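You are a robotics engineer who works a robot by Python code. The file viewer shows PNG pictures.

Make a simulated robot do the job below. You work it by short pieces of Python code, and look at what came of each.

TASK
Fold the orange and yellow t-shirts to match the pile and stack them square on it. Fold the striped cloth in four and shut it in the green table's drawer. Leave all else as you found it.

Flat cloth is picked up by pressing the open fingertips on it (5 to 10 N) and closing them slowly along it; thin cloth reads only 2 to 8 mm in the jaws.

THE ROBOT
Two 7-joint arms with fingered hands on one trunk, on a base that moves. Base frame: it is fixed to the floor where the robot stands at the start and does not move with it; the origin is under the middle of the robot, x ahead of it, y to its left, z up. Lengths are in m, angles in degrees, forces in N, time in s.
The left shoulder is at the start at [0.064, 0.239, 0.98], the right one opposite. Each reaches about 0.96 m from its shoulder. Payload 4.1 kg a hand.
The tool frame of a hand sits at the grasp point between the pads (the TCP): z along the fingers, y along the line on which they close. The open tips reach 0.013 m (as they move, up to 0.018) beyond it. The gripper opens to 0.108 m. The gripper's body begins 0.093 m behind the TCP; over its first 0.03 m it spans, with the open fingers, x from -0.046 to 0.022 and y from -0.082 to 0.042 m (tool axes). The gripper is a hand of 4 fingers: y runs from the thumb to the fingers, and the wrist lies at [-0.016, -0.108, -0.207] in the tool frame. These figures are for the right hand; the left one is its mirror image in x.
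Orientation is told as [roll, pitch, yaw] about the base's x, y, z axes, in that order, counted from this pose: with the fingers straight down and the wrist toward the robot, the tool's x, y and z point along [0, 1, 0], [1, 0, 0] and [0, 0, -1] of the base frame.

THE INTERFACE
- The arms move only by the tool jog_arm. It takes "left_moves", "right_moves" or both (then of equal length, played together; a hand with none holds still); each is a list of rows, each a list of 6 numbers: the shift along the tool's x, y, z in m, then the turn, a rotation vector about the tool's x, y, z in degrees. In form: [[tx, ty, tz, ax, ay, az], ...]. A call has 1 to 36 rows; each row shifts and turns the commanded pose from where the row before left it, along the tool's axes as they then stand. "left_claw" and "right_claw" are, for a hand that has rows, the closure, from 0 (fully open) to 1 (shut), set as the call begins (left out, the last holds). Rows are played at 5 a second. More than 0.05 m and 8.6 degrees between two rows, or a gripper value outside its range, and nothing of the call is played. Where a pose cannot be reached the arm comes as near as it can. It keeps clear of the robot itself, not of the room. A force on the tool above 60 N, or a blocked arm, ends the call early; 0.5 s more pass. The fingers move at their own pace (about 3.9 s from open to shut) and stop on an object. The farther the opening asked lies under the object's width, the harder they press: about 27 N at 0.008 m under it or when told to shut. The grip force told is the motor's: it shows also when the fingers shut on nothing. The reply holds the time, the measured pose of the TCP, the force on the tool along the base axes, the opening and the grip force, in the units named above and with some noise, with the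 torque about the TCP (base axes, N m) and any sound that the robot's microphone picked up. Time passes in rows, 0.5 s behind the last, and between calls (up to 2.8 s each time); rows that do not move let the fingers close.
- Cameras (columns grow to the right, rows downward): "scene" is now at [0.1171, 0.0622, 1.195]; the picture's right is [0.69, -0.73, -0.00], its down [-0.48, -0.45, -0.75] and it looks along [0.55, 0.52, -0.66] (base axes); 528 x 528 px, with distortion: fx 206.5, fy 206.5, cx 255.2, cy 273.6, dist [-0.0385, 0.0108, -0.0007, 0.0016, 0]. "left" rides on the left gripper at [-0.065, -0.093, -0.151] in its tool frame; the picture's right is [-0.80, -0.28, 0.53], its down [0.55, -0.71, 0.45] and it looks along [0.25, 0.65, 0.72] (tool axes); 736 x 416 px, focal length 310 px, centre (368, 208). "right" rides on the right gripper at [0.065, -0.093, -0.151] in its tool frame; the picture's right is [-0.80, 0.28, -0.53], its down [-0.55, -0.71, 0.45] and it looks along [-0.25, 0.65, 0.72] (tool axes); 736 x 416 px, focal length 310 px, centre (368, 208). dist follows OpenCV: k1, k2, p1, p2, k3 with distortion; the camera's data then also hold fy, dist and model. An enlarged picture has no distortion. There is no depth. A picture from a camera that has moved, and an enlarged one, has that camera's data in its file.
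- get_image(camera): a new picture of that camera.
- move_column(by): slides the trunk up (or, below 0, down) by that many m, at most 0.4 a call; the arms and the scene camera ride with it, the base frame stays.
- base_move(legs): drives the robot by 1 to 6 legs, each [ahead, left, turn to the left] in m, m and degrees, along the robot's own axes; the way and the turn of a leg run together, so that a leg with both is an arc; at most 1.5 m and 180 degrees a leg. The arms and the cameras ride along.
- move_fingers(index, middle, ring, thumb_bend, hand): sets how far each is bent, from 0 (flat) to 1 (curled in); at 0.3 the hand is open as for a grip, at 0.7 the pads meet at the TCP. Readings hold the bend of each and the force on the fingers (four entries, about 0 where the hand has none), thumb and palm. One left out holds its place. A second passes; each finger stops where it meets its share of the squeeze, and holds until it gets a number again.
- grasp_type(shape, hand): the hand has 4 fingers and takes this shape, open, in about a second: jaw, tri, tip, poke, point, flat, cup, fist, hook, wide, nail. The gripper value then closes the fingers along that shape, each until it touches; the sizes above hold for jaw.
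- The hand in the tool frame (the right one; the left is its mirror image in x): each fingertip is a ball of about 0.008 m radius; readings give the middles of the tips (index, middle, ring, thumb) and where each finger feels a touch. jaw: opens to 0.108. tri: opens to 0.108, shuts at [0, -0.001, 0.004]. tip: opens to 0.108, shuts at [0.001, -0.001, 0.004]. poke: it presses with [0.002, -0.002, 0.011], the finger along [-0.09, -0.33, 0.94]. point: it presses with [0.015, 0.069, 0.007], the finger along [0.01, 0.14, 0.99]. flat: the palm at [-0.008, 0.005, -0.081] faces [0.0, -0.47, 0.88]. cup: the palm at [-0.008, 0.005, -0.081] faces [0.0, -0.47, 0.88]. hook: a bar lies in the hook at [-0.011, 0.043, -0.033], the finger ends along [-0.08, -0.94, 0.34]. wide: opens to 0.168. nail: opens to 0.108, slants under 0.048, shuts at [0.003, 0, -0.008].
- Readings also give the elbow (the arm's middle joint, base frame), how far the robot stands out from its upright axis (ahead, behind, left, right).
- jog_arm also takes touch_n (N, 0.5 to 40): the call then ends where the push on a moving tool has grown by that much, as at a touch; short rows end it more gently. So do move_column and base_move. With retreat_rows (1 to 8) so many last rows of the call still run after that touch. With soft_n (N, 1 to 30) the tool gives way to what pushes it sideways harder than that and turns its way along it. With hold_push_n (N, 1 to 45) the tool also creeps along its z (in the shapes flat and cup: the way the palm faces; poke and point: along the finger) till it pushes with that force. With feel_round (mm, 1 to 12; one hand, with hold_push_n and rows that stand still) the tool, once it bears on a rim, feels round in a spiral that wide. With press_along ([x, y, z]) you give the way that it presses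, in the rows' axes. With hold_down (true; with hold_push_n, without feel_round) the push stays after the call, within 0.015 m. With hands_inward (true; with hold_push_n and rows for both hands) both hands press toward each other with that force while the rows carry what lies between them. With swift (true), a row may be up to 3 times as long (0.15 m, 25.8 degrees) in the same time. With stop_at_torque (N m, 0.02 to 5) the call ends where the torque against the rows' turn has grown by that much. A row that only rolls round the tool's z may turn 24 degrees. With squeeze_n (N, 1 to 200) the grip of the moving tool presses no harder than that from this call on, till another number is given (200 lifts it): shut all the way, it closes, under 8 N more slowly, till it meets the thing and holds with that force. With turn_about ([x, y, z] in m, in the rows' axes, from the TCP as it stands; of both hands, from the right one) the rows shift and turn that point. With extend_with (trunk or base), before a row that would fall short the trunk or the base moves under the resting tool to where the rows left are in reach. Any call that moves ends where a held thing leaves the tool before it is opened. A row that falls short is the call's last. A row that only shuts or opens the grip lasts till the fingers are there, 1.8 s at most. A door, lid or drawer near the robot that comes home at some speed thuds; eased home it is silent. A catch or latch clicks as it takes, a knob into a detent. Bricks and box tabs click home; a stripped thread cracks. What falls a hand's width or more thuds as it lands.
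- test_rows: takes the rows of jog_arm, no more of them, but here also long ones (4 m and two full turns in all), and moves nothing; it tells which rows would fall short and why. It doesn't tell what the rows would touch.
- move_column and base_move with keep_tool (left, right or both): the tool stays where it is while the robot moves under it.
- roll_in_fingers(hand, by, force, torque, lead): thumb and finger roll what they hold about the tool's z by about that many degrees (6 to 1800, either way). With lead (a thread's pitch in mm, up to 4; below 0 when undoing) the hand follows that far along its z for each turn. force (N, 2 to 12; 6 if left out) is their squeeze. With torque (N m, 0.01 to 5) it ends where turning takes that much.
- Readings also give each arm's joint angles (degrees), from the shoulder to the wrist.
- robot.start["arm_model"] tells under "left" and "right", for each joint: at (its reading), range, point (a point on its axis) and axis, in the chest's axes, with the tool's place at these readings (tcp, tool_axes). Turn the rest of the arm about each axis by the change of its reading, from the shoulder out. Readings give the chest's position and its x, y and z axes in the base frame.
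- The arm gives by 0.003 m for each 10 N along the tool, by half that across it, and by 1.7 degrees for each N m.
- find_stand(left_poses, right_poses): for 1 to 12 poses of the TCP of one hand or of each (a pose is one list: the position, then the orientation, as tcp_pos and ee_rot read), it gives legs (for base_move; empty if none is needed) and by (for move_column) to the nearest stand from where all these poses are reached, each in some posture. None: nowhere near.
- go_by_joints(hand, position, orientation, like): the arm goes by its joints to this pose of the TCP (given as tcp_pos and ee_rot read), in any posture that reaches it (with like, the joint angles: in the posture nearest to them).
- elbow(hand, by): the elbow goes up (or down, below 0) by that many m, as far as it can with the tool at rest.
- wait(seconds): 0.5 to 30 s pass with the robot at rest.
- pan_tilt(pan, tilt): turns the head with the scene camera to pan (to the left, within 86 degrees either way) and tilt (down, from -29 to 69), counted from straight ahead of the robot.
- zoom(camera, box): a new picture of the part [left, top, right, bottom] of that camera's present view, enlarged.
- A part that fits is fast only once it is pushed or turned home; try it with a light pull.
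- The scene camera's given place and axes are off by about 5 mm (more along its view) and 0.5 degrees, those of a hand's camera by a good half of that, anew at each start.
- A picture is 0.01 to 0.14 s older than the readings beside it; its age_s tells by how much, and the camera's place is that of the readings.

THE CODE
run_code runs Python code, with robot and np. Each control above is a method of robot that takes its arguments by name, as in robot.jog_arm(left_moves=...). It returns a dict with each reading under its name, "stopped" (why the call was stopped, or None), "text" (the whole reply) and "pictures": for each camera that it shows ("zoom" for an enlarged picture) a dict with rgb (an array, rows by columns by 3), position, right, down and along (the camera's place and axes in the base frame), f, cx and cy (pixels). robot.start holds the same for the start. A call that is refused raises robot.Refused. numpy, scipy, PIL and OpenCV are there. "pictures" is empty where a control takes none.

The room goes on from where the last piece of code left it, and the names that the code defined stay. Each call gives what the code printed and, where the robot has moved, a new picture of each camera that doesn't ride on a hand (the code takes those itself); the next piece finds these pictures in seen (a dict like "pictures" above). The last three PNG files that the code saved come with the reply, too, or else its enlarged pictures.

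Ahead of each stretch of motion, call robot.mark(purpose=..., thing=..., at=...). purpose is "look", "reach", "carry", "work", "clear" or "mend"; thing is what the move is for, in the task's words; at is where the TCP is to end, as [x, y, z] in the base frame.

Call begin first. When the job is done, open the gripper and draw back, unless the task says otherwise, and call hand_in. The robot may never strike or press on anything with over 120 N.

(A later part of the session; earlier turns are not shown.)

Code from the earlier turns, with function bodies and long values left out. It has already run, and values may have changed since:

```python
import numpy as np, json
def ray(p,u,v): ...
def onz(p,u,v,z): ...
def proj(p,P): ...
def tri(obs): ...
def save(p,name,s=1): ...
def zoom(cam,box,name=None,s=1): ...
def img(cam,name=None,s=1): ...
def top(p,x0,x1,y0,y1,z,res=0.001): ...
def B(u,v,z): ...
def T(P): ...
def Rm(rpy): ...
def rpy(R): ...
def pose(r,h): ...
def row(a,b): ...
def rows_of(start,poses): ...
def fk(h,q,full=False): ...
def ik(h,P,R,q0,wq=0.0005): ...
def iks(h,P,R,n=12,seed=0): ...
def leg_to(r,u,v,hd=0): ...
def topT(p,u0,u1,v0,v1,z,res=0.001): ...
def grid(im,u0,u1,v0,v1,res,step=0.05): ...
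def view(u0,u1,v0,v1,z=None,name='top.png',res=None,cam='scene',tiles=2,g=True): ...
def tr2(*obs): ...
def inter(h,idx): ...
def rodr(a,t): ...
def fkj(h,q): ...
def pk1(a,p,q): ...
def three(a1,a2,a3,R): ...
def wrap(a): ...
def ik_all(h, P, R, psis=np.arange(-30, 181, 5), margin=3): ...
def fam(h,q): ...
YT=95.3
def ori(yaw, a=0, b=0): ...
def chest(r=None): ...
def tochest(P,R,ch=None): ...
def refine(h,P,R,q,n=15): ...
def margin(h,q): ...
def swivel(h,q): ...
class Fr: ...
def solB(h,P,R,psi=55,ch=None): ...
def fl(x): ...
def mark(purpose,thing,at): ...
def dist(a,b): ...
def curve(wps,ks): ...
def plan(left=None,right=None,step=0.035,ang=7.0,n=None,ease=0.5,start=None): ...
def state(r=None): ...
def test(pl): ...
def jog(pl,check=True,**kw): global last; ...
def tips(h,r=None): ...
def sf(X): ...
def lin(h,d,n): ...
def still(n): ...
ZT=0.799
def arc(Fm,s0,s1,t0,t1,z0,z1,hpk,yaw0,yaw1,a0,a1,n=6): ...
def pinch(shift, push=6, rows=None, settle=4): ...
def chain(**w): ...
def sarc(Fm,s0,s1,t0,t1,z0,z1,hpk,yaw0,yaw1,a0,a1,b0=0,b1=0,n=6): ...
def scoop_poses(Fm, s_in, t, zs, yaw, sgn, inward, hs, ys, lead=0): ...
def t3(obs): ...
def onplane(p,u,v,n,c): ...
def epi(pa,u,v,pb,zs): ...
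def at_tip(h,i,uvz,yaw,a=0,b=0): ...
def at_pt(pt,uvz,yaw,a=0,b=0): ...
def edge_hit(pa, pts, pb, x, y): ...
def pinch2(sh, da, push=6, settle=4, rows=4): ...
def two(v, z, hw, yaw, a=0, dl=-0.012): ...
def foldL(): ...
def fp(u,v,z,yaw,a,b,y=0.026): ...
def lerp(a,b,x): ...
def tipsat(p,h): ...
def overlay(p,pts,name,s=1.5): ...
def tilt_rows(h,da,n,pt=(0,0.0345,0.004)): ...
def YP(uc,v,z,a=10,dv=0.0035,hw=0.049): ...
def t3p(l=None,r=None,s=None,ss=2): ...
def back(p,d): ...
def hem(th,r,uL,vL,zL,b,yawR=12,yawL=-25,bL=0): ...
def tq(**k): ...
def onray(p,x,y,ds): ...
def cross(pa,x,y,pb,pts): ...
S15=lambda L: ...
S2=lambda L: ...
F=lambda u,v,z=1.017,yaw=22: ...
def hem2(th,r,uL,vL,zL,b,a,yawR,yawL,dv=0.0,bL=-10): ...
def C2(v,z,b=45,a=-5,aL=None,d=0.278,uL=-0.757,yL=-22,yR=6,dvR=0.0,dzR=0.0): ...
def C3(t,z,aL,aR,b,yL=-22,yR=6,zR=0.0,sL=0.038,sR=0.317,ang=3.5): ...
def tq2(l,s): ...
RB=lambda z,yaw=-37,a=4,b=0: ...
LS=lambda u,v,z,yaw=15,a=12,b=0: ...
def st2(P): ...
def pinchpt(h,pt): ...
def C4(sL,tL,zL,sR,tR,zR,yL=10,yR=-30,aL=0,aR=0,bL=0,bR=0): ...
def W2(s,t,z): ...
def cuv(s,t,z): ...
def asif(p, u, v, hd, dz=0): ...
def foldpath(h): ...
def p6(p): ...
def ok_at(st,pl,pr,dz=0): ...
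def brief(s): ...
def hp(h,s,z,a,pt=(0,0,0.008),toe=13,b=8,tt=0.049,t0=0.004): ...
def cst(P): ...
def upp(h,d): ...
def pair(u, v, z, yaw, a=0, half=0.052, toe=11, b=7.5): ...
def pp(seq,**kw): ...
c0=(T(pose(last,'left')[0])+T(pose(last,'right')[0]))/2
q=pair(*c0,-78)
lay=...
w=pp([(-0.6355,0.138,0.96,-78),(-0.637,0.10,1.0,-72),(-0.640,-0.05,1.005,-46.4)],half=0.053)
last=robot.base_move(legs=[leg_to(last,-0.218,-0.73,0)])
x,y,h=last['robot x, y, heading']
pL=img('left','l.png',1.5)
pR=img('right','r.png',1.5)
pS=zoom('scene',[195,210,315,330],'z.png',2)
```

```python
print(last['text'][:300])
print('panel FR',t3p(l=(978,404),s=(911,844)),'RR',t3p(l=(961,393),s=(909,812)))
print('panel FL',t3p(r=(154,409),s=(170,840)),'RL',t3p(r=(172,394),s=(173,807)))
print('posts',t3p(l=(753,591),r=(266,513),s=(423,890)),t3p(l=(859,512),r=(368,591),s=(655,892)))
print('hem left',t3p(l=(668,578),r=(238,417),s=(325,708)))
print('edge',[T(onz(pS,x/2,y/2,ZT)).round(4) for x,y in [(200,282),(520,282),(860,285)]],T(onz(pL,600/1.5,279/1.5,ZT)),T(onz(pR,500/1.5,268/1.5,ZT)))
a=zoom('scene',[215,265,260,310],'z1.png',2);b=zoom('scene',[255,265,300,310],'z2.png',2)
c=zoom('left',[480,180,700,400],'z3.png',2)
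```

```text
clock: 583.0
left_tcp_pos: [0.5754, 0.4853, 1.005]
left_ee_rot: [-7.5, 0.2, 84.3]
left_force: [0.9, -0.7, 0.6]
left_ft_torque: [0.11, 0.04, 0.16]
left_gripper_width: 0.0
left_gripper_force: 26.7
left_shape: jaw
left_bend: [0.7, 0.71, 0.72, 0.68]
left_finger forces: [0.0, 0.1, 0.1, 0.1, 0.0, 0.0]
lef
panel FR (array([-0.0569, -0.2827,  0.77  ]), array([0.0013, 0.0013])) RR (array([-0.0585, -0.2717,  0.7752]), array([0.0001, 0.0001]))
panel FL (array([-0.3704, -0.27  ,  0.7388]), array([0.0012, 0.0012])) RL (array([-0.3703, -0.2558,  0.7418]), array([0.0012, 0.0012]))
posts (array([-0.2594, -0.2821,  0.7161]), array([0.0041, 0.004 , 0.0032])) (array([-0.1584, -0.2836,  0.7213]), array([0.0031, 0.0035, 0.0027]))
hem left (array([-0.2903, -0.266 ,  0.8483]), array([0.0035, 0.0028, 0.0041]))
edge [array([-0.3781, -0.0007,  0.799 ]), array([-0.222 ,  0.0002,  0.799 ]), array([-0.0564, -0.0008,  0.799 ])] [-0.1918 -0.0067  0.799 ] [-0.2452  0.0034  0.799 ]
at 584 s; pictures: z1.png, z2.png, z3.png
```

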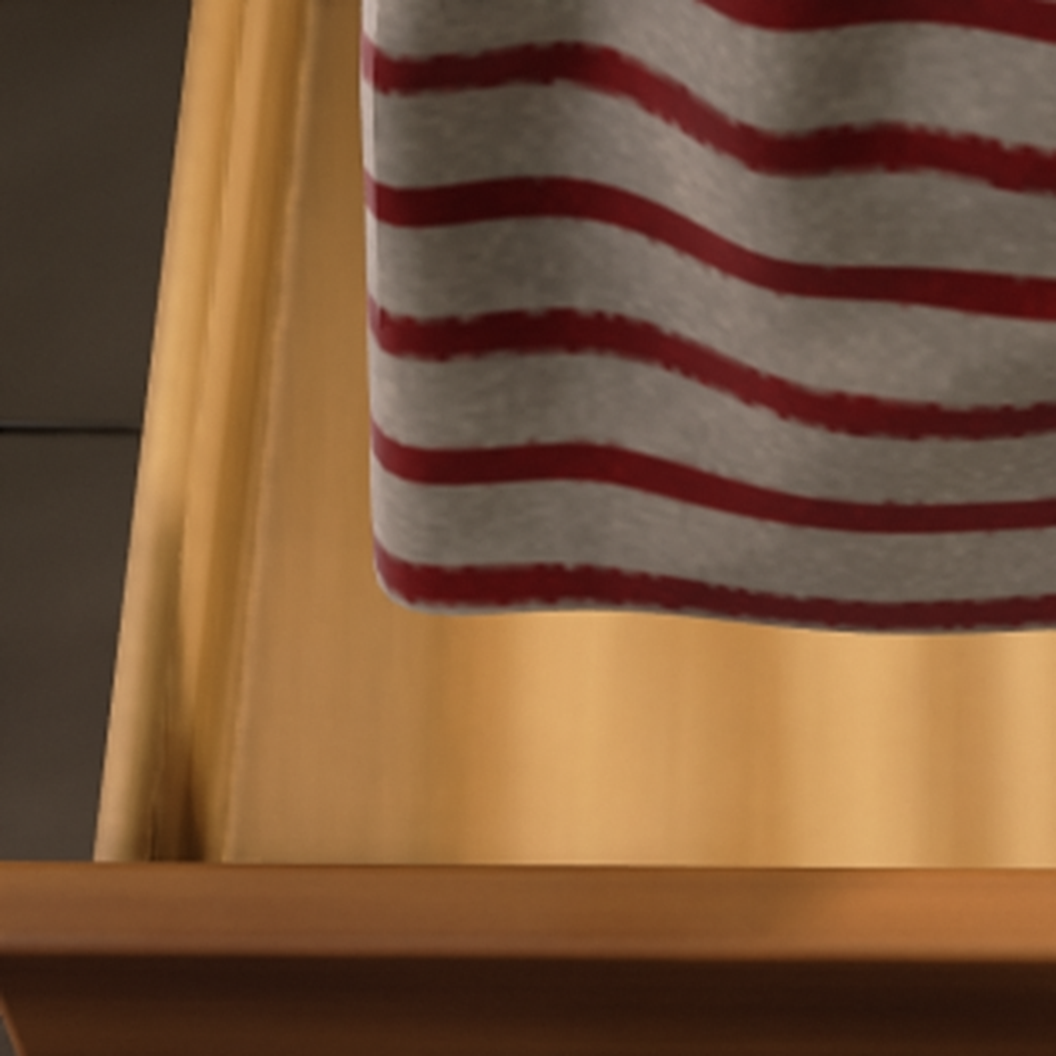

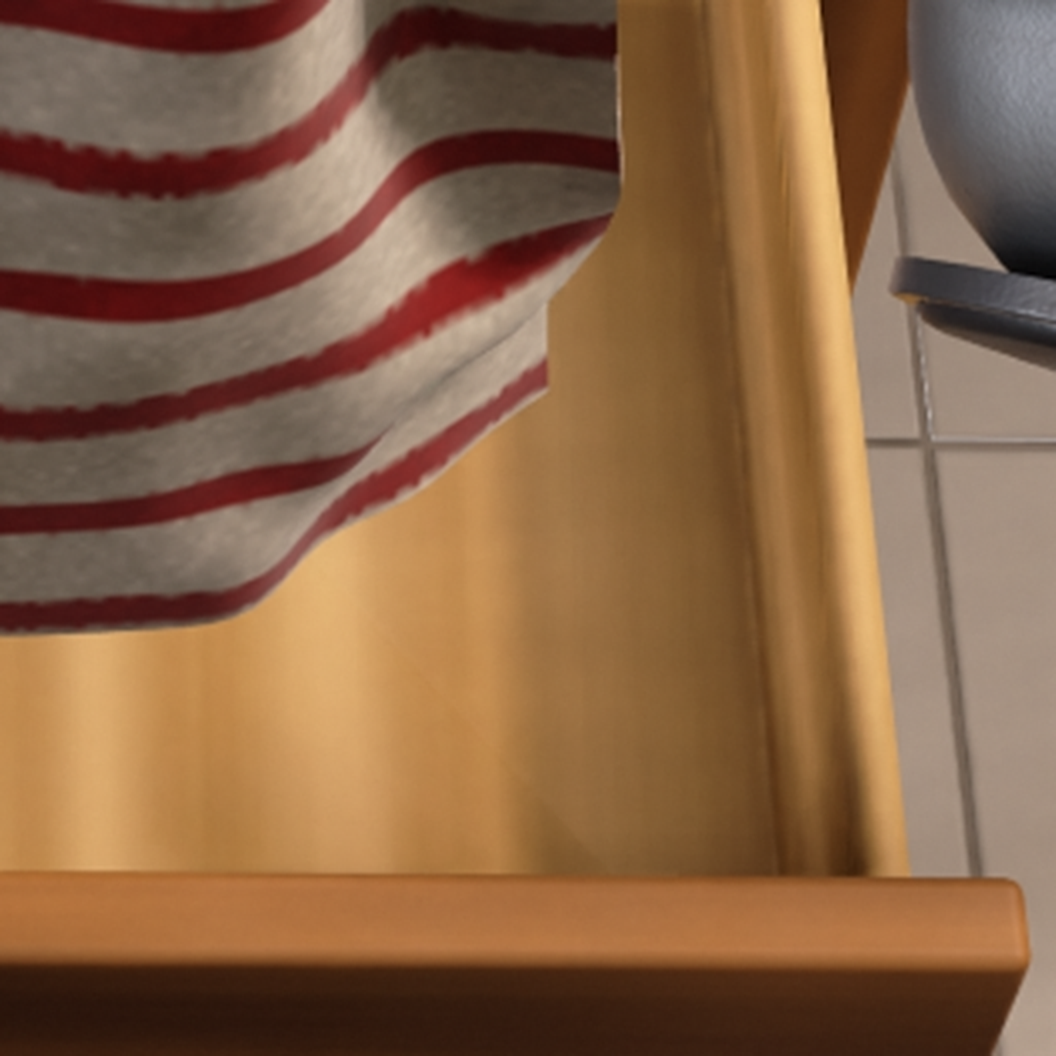

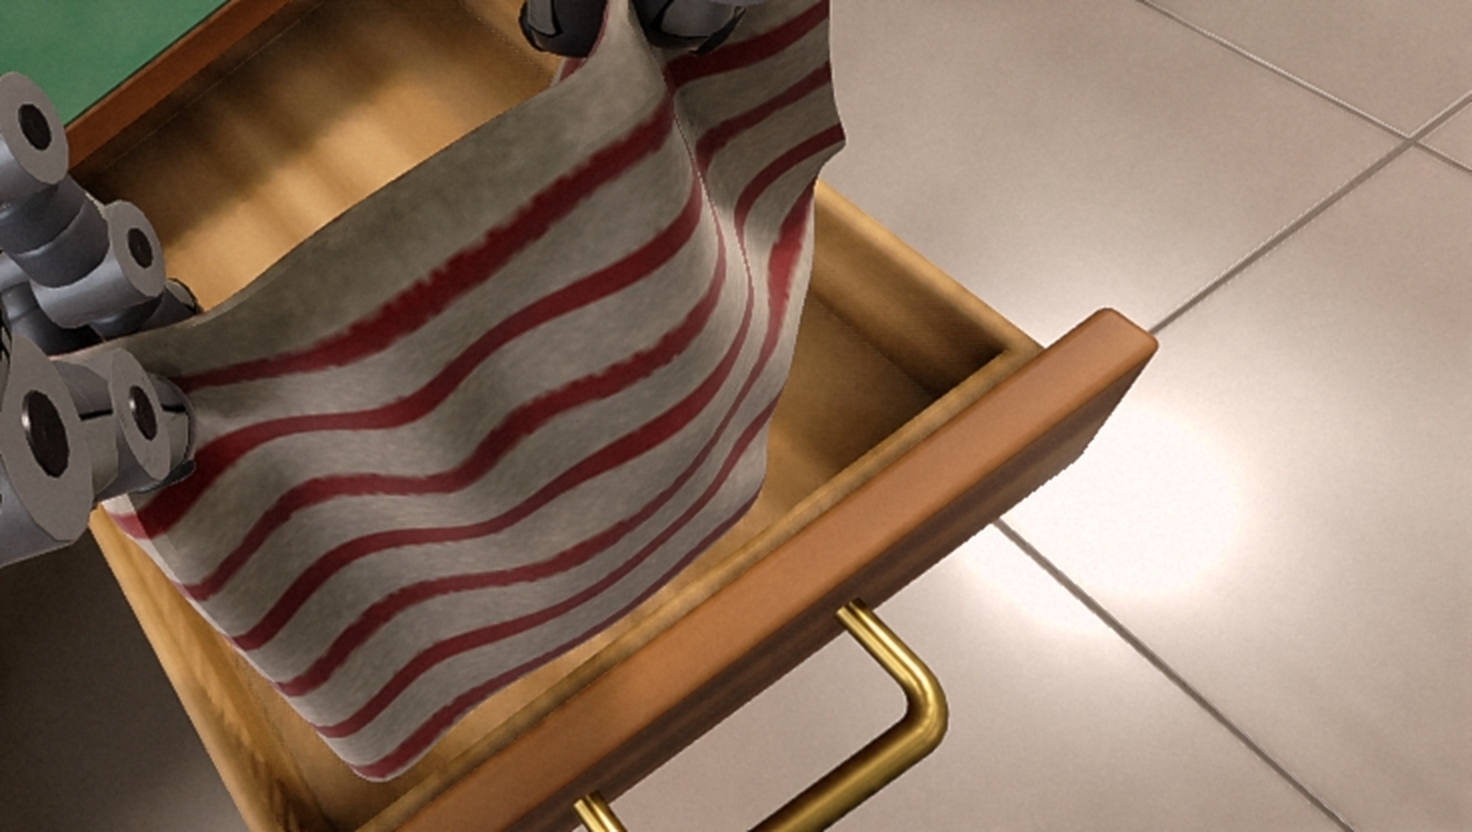

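```python
for zt in (0.76,0.77):
    Lo=[T(onz(a,x/2,y/2,zt)) for x,y in [(95,860),(190,0)]];Ro=[T(onz(b,x/2,y/2,zt)) for x,y in [(912,877),(822,0)]]
    Li=[T(onz(a,x/2,y/2,zt)) for x,y in [(150,860),(235,0)]];Ri=[T(onz(b,x/2,y/2,zt)) for x,y in [(865,875),(772,0)]]
    print(zt,'outer',np.round(Lo,3),np.round(Ro,3),'inner',np.round(Li,3),np.round(Ri,3))
for zf in (0.66,0.67,0.68,0.69,0.70):
    print(zf,[T(onz(a,x/2,y/2,zf))[:2].round(3) for x,y in [(222,860),(305,0)]],[T(onz(b,x/2,y/2,zf))[:2].round(3) for x,y in [(780,873),(710,0)]],'back',T(onz(pS,260,171,zf))[:2].round(3),'left cam junction',T(onz(c,880/2,355/2,zf))[:2].round(3))
print('inner corner top (left cam)',[T(onz(c,1008/2,349/2,z_)).round(3) for z_ in (0.76,0.77)])
print('inner corner top (right cam)',[T(onz(pR,x/1.5,y/1.5,z_)).round(3) for z_ in (0.76,0.77) for x,y in [(470,600),(208,408)]])
print('panel top',[T(onz(pS,x/2,y/2,0.775)).round(3) for x,y in [(173,807),(909,812),(170,840),(911,844)]])
print('table underside',[T(onz(pS,260,158,z_)).round(3) for z_ in (0.77,0.775,0.78)])
d=zoom('right',[200,270,400,416],'z1.png',2);e=zoom('right',[220,110,400,270],'z2.png',2)
```

```text
0.76 outer [[-0.35  -0.263  0.76 ]
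 [-0.351 -0.094  0.76 ]] [[-0.072 -0.264  0.76 ]
 [-0.071 -0.092  0.76 ]] inner [[-0.341 -0.263  0.76 ]
 [-0.343 -0.094  0.76 ]] [[-0.079 -0.264  0.76 ]
 [-0.08  -0.092  0.76 ]]
0.77 outer [[-0.348 -0.268  0.77 ]
 [-0.349 -0.101  0.77 ]] [[-0.074 -0.269  0.77 ]
 [-0.073 -0.1    0.77 ]] inner [[-0.34  -0.268  0.77 ]
 [-0.341 -0.101  0.77 ]] [[-0.081 -0.268  0.77 ]
 [-0.082 -0.1    0.77 ]]
0.66 [array([-0.347, -0.214]), array([-0.347, -0.021])] [array([-0.075, -0.215]), array([-0.073, -0.019])] back [-0.223  0.081] left cam junction [-0.071 -0.223]
0.67 [array([-0.345, -0.219]), array([-0.345, -0.028])] [array([-0.077, -0.22 ]), array([-0.075, -0.027])] back [-0.223  0.073] left cam junction [-0.074 -0.225]
0.68 [array([-0.343, -0.224]), array([-0.344, -0.035])] [array([-0.079, -0.225]), array([-0.077, -0.034])] back [-0.223  0.064] left cam junction [-0.077 -0.227]
0.69 [array([-0.342, -0.229]), array([-0.342, -0.043])] [array([-0.081, -0.229]), array([-0.079, -0.041])] back [-0.223  0.055] left cam junction [-0.081 -0.229]
0.7 [array([-0.34 , -0.234]), array([-0.34, -0.05])] [array([-0.082, -0.234]), array([-0.08 , -0.048])] back [-0.223  0.047] left cam junction [-0.084 -0.231]
inner corner top (left cam) [array([-0.079, -0.262,  0.76 ]), array([-0.083, -0.264,  0.77 ])]
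inner corner top (right cam) [array([-0.092, -0.251,  0.76 ]), array([-0.336, -0.253,  0.76 ]), array([-0.095, -0.253,  0.77 ]), array([-0.333, -0.255,  0.77 ])]
panel top [array([-0.364, -0.271,  0.775]), array([-0.058, -0.272,  0.775]), array([-0.363, -0.286,  0.775]), array([-0.059, -0.286,  0.775])]
table underside [array([-0.222,  0.004,  0.77 ]), array([-0.222, -0.001,  0.775]), array([-0.222, -0.005,  0.78 ])]
at 584 s; pictures: z1.png, z2.png
```

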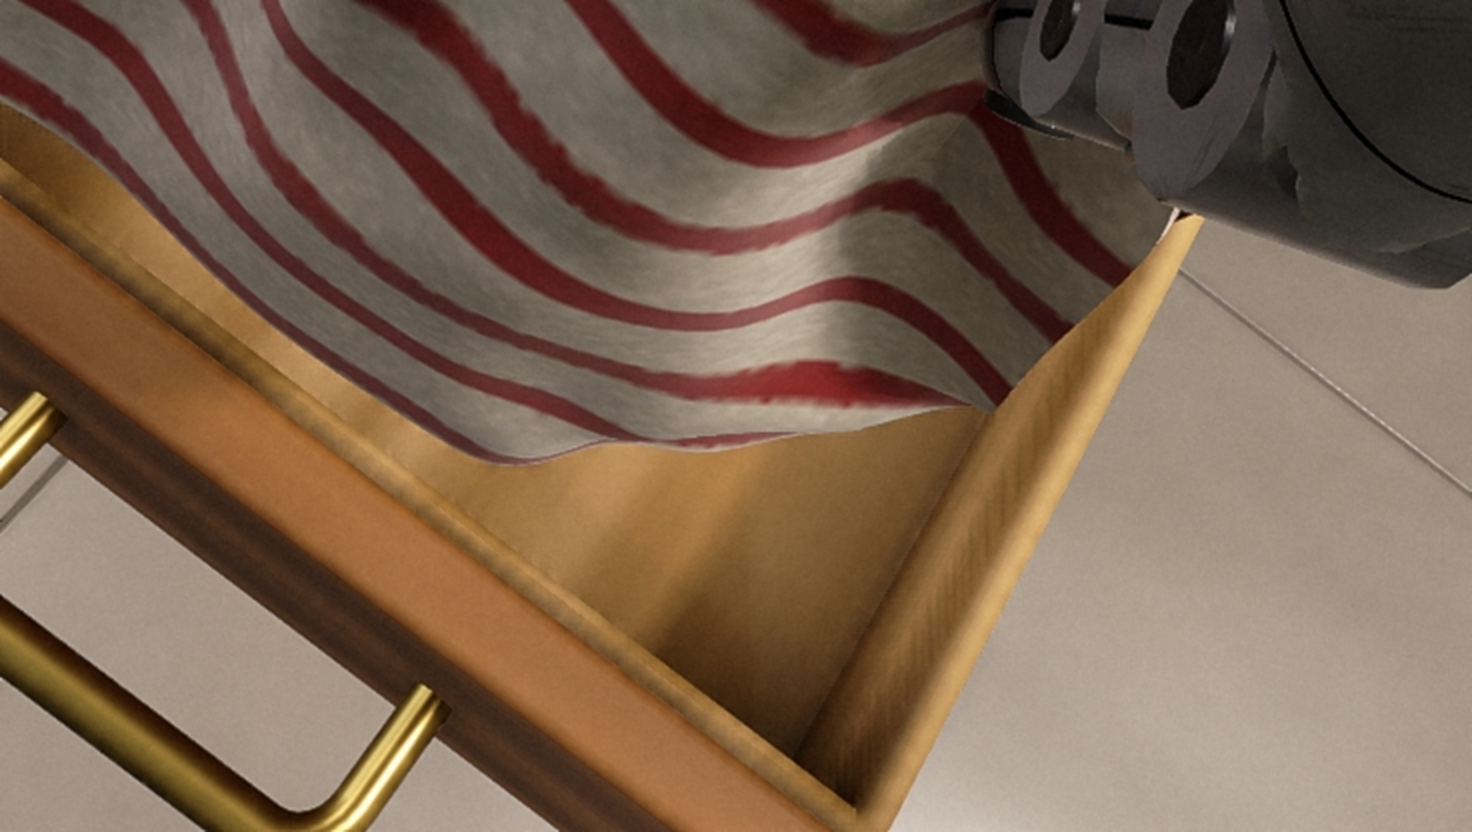

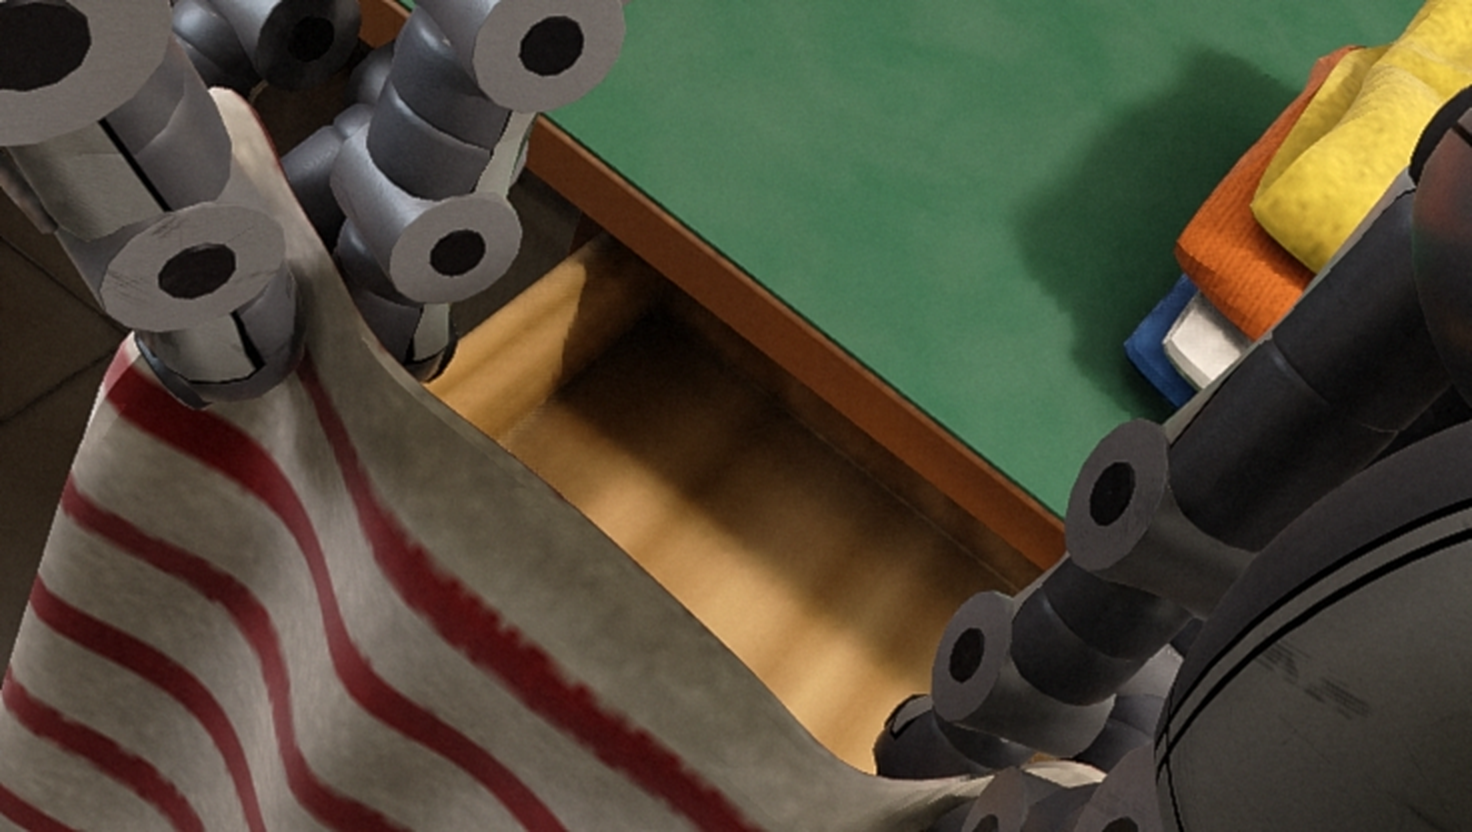

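```python
w=pp([(-0.212,-0.205,0.95,0,1),(-0.212,-0.197,0.905,0,5),(-0.212,-0.222,0.862,0,22)],half=0.053,toe=8)
mark('carry','striped cloth',pair(-0.212,-0.09,0.70,0,12)['left'])
jog(plan(**w,step=0.014,ang=3.5))
pL=img('left','l.png',1.5);pR=img('right','r.png',1.5);pS=zoom('scene',[205,235,305,335],'z.png',2)
```

```text
15 rows: ok
L uvz [-0.2643 -0.2218  0.8619] yaw -9 a 22 F [1.7, -1.4, -0.3] w 0.0 gf 27.7 ff [0.1, 0.1, 0.0, 0.0, 0.0, 0.1] q [35, 31, -52, 119, 39, -93, 69]
R uvz [-0.159  -0.2218  0.8617] yaw 8 a 22 F [-0.8, -0.1, 0.4] w 0.0 gf 27.2 ff [0.0, 0.0, 0.0, 0.1, 0.0, 0.0] q [34, 30, -51, 119, 38, -94, 68]
t 587.0 stopped None {"left joints allow a turn about the tool's z of": [230.0, -40.0], "right joints allow a turn about the tool's z of": [40.0, -230.0]} chest z 1.2599
at 588 s; pictures: scene, l.png, r.png, z.png
```

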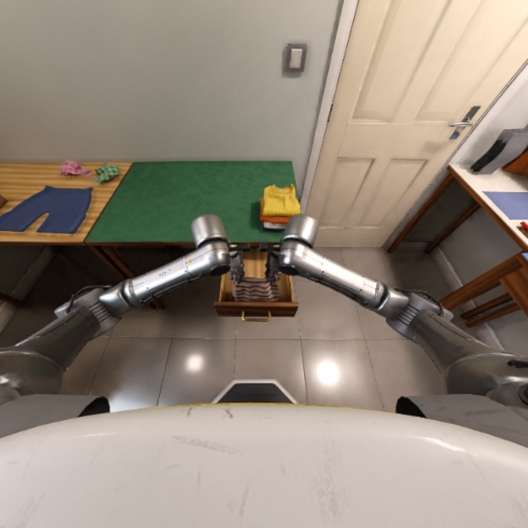

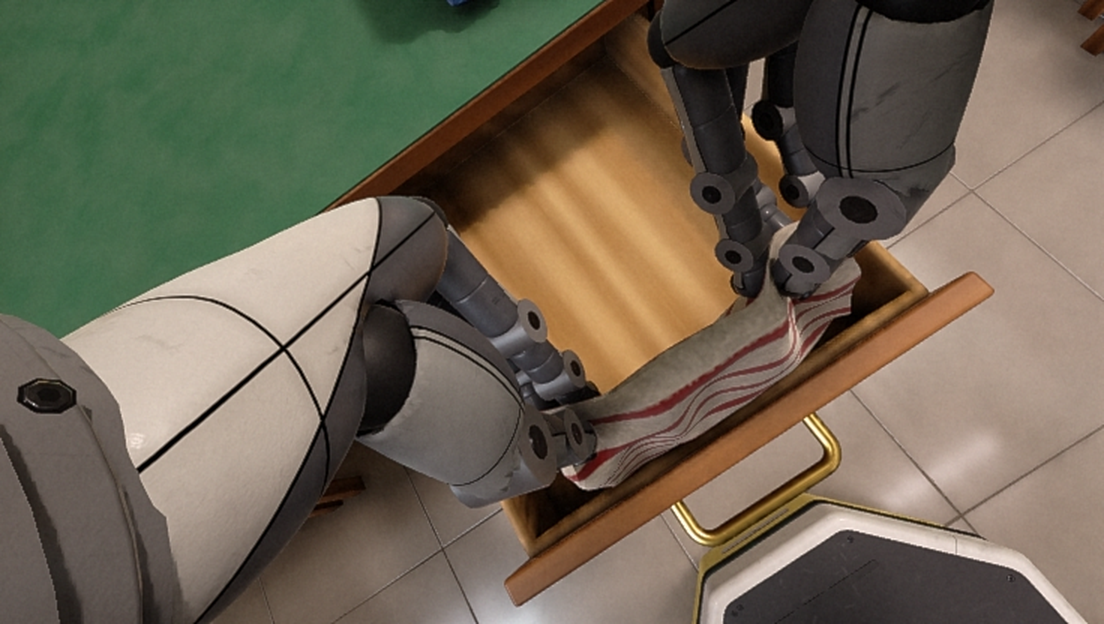

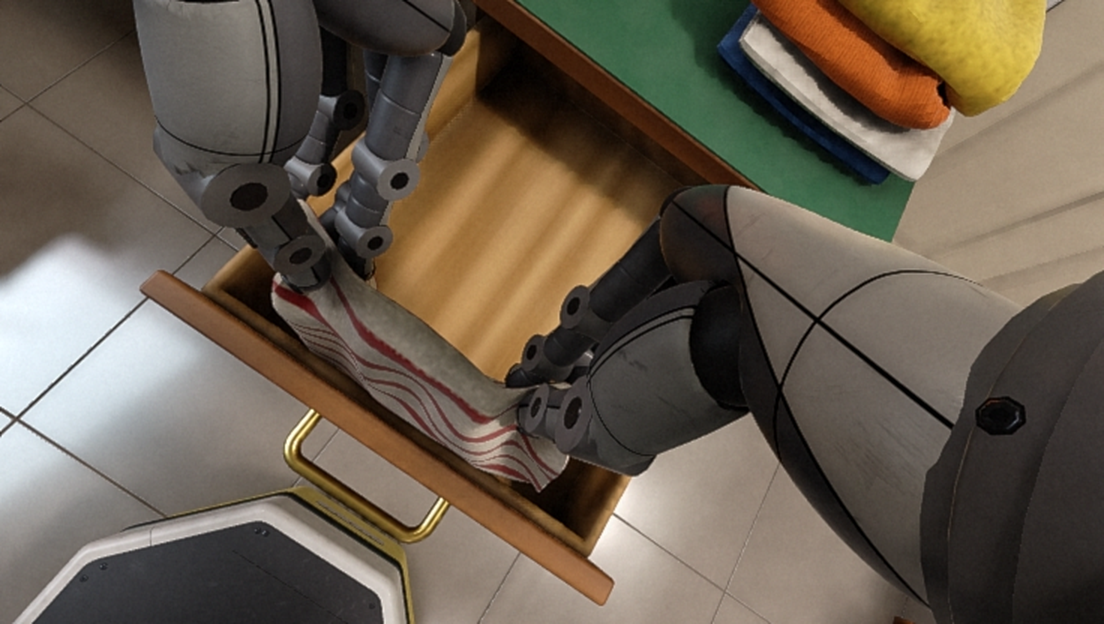

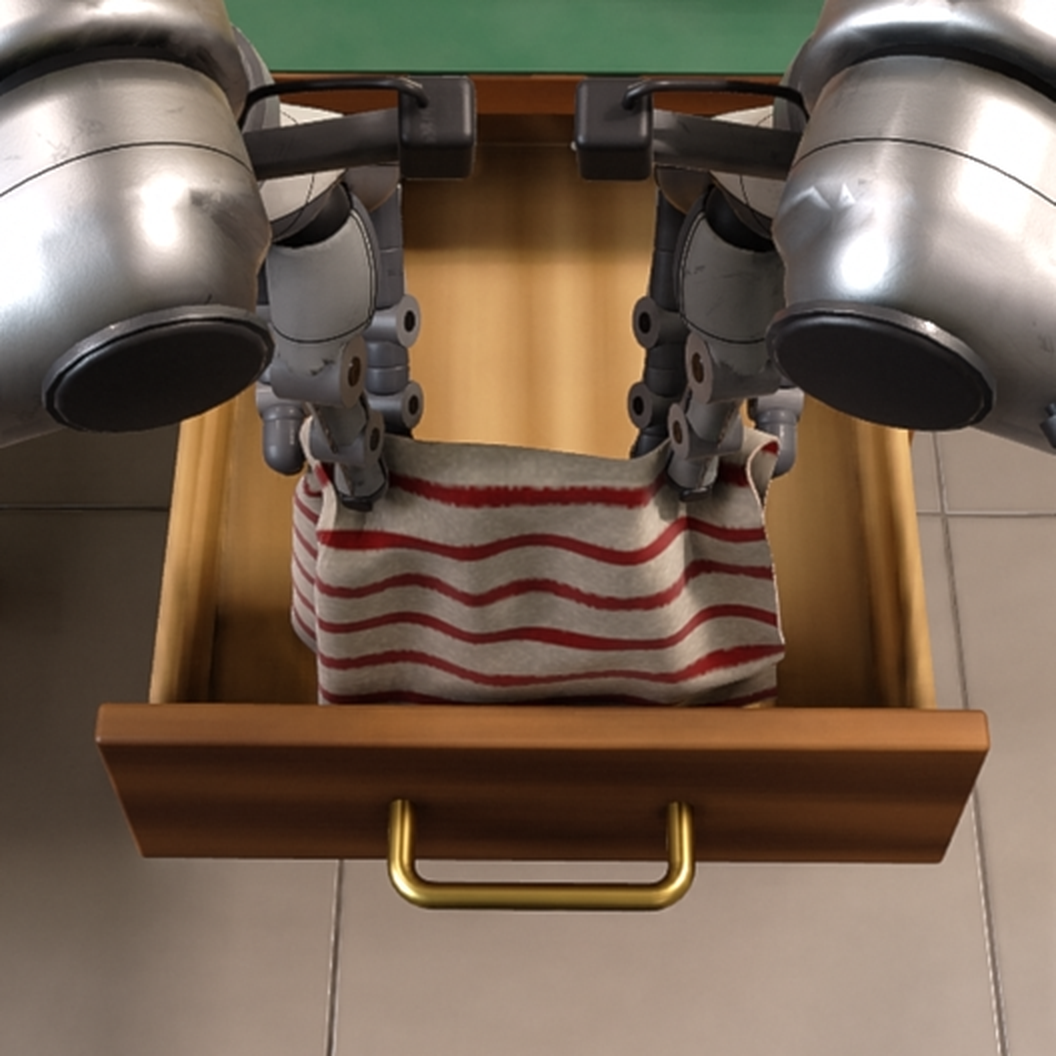

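```python
print('far hem',[T(onz(pS,297/2,636/2,z_)).round(3) for z_ in (0.69,0.70,0.71)])
seq=[(-0.212,-0.228,0.93,0,23),(-0.212,-0.275,0.968,0,27),(-0.212,-0.338,0.955,0,31),(-0.212,-0.340,0.912,0,31),(-0.212,-0.29,0.885,0,30),(-0.212,-0.22,0.858,0,28),(-0.212,-0.165,0.805,0,22)]
w=pp(seq,half=0.053,toe=8)
pl=plan(**w,step=0.02,ang=4)
mark('mend','striped cloth',w['left'][-1])
jog(pl)
pL=img('left','l.png',1.5);pR=img('right','r.png',1.5);pS=zoom('scene',[205,235,305,335],'z.png',2)
```

```text
far hem [array([-0.308, -0.2  ,  0.69 ]), array([-0.307, -0.205,  0.7  ]), array([-0.306, -0.21 ,  0.71 ])]
26 rows: ok
L uvz [-0.2649 -0.165   0.8047] yaw -9 a 22 F [1.9, -1.0, 0.1] w 0.0 gf 26.7 ff [0.0, 0.0, 0.0, 0.0, 0.0, 0.0] q [43, 33, -63, 104, 43, -76, 68]
R uvz [-0.1596 -0.1652  0.8058] yaw 9 a 22 F [-1.3, 0.1, -0.3] w 0.0 gf 26.4 ff [0.0, 0.0, 0.0, 0.0, 0.0, 0.0] q [42, 33, -61, 104, 42, -77, 68]
t 593.4 stopped None {"left joints allow a turn about the tool's z of": [140.0, -30.0], "right joints allow a turn about the tool's z of": [30.0, -140.0]} chest z 1.2606
at 593 s; pictures: scene, l.png, r.png, z.png
```

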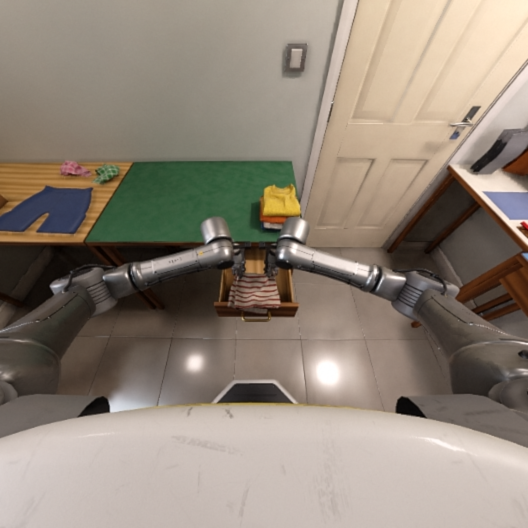

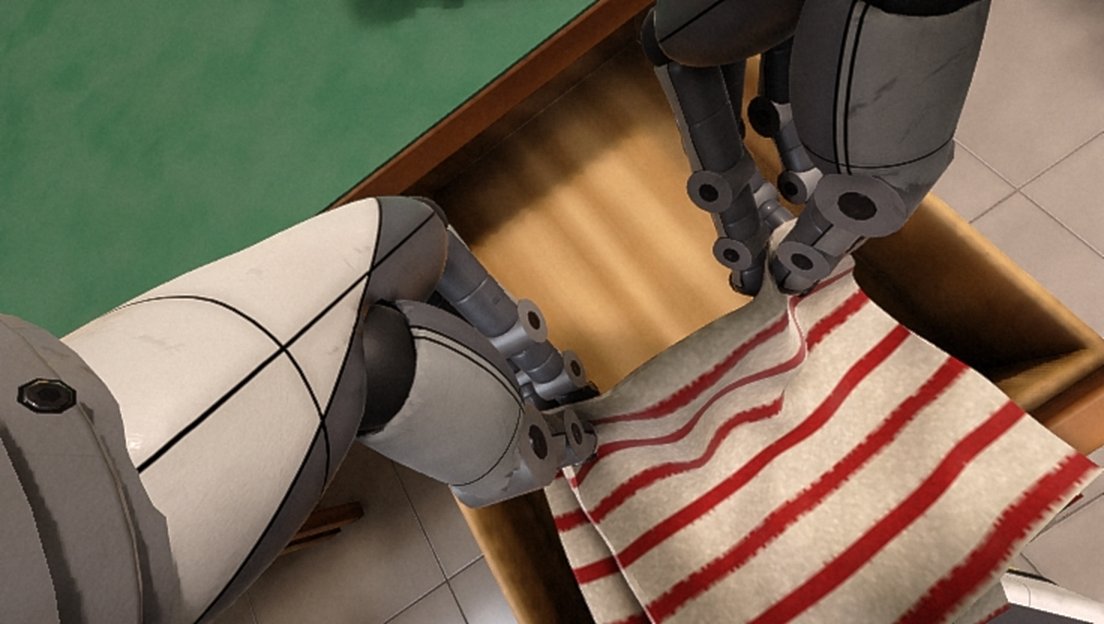

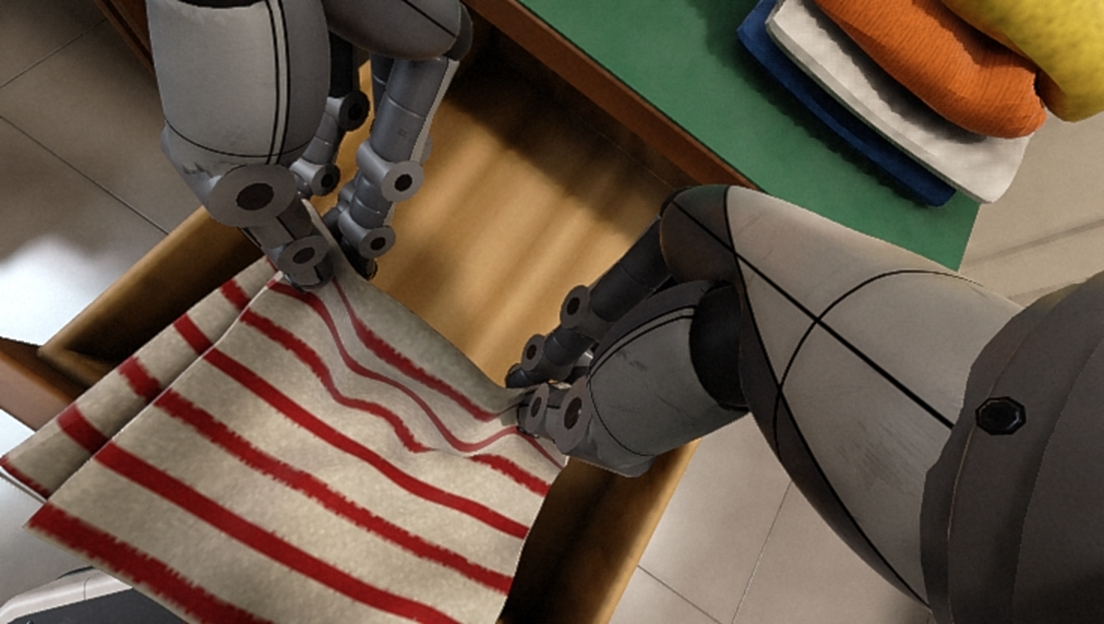

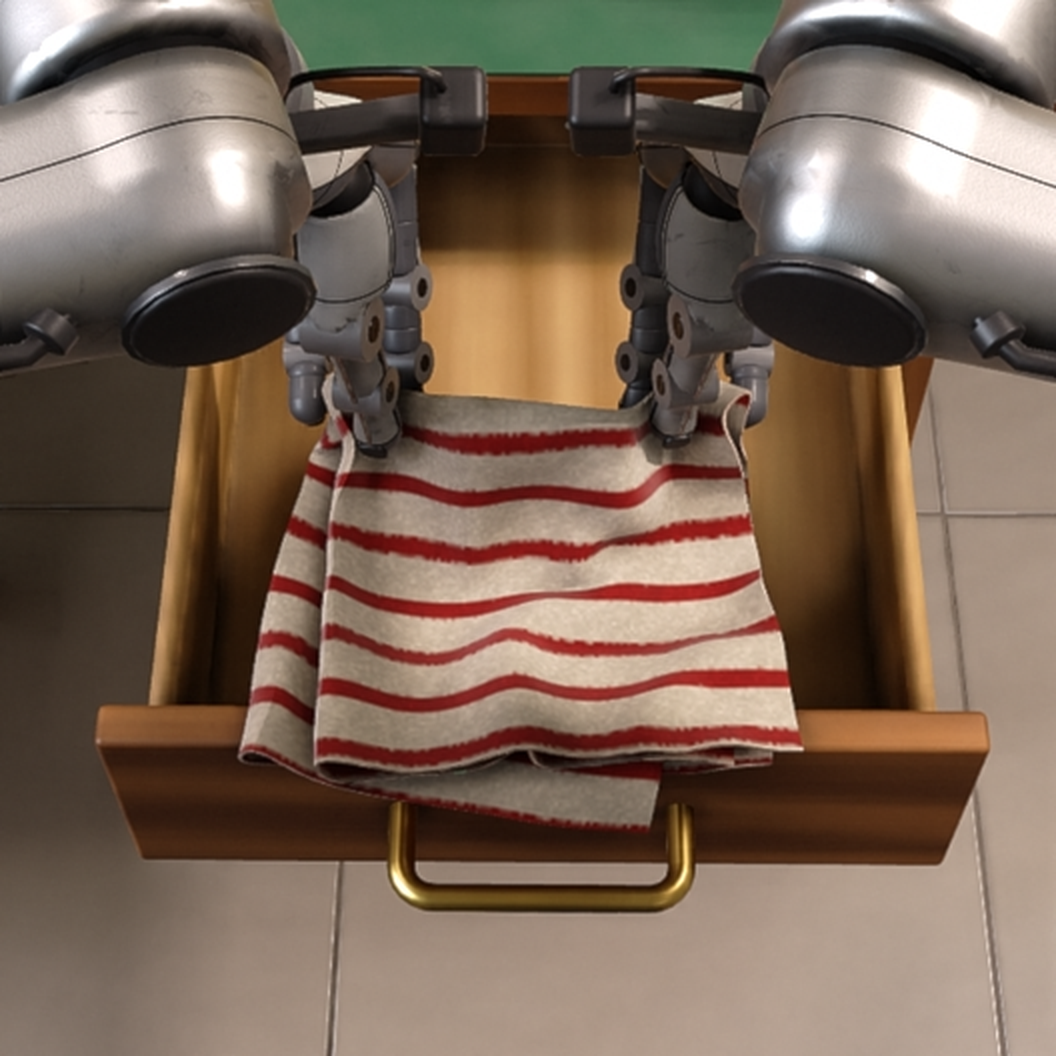

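```python
a=zoom('scene',[224,272,286,334],'z1.png',2)
b=zoom('left',[520,220,736,416],'z2.png',1.5)
c=zoom('right',[0,170,260,416],'z3.png',1.5)
```

```text
at 593 s; pictures: z1.png, z2.png, z3.png
```

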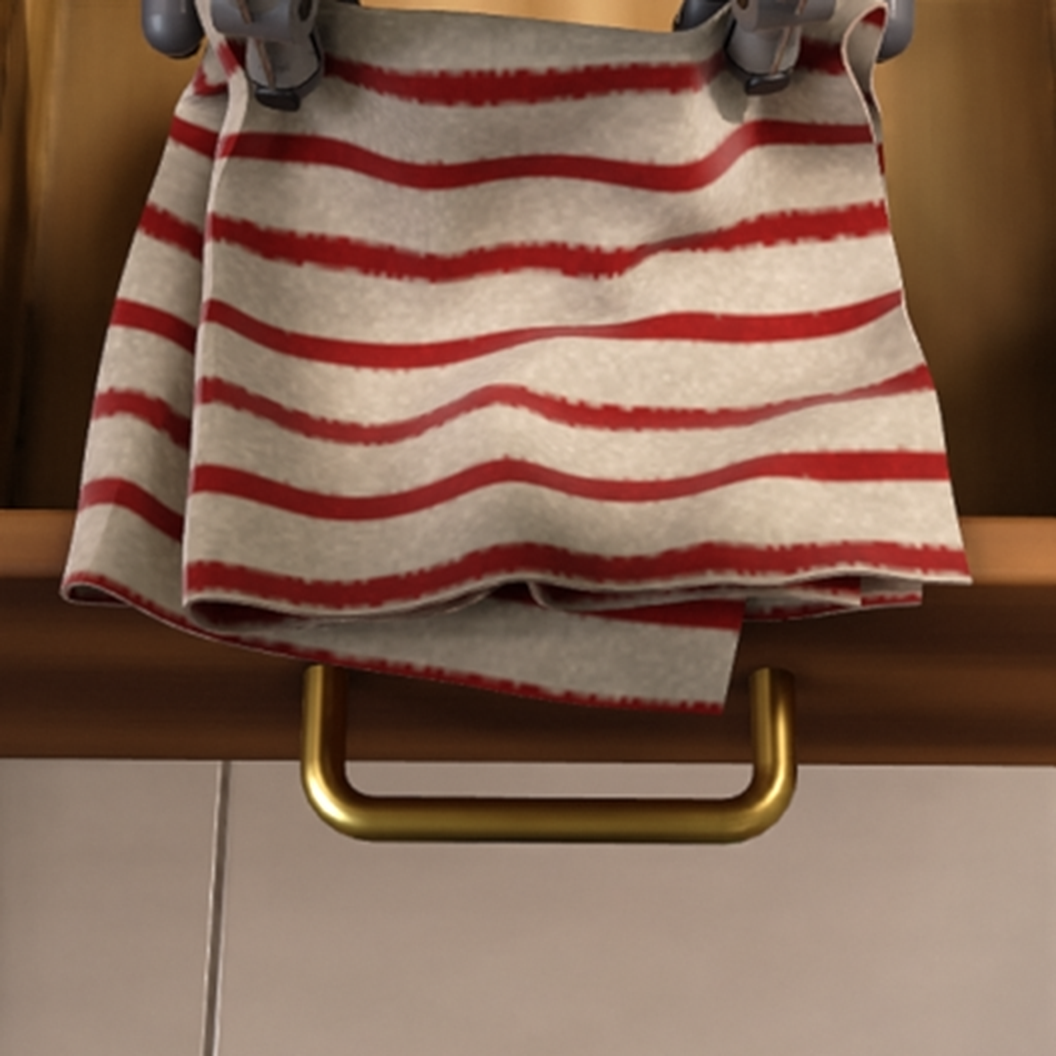

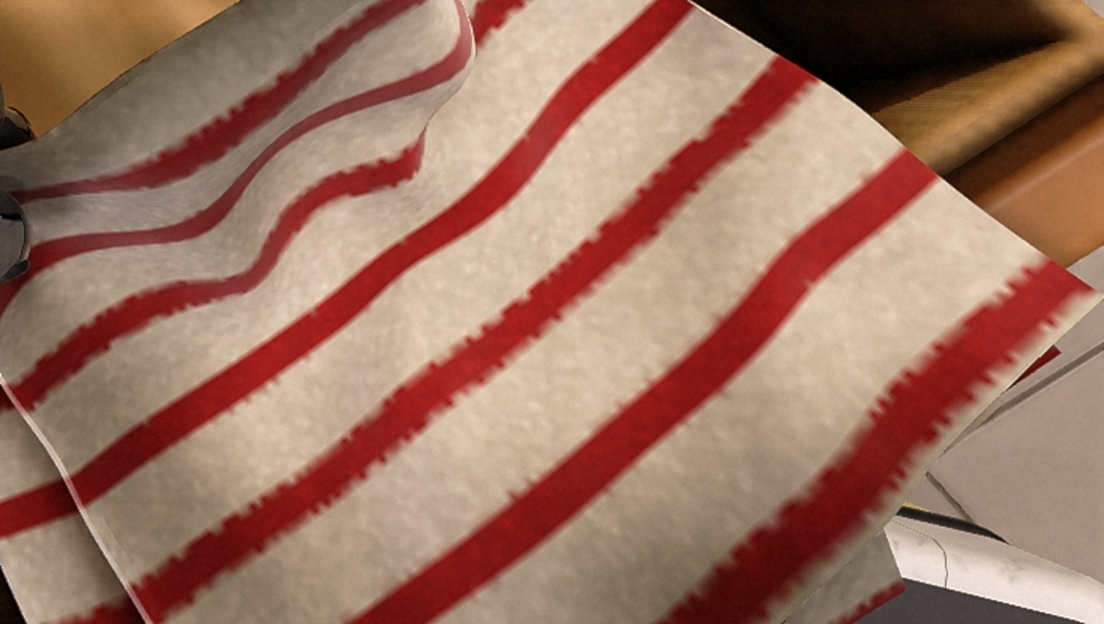

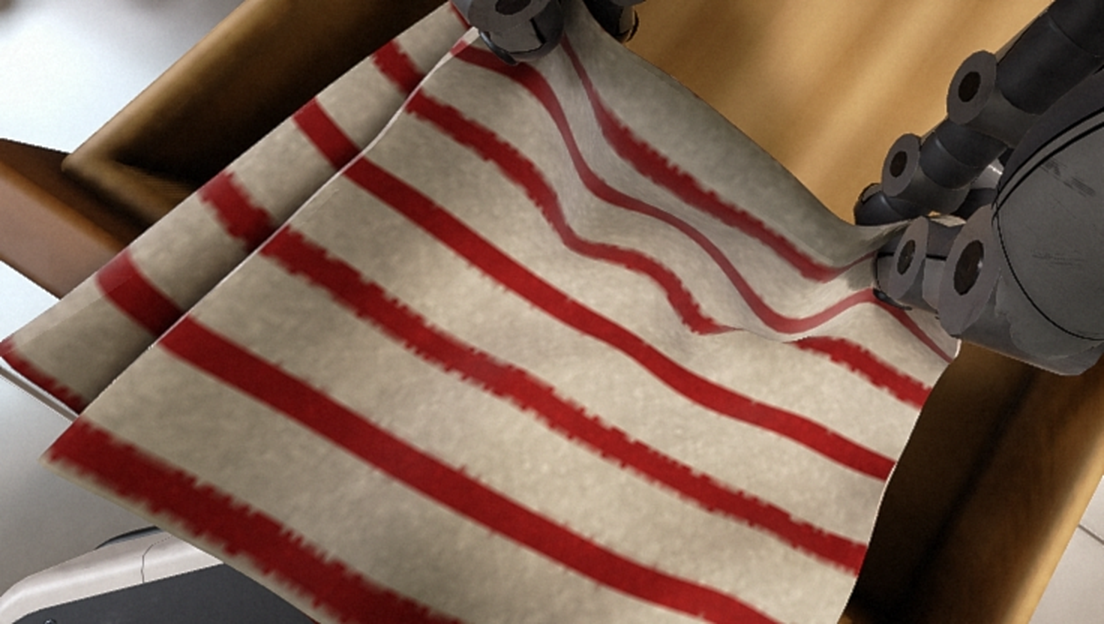

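```python
seq=[(-0.208,-0.125,0.765,0,18),(-0.206,-0.098,0.728,0,13),(-0.205,-0.085,0.712,0,10)]
w=pp(seq,half=0.053,toe=8)
mark('carry','striped cloth',w['left'][-1])
jog(plan(**w,step=0.012,ang=3))
pL=img('left','l.png',1.5);pR=img('right','r.png',1.5);pS=zoom('scene',[215,240,295,320],'z.png',2)
```

```text
12 rows: ok
L uvz [-0.2588 -0.0856  0.7121] yaw -8 a 10 F [2.6, -1.7, -1.0] w 0.0 gf 26.8 ff [0.0, 0.1, 0.0, 0.0, 0.0, 0.0] q [41, 25, -67, 81, 28, -56, 65]
R uvz [-0.1521 -0.0844  0.7121] yaw 8 a 10 F [-0.6, 2.1, -0.1] w 0.0 gf 26.5 ff [0.0, 0.0, 0.0, 0.0, 0.0, 0.1] q [39, 26, -64, 82, 27, -56, 62]
t 596.3 stopped None {"left joints allow a turn about the tool's z of": [40.0, -30.0], "right joints allow a turn about the tool's z of": [30.0, -40.0]} chest z 1.26
at 596 s; pictures: scene, l.png, r.png, z.png
```

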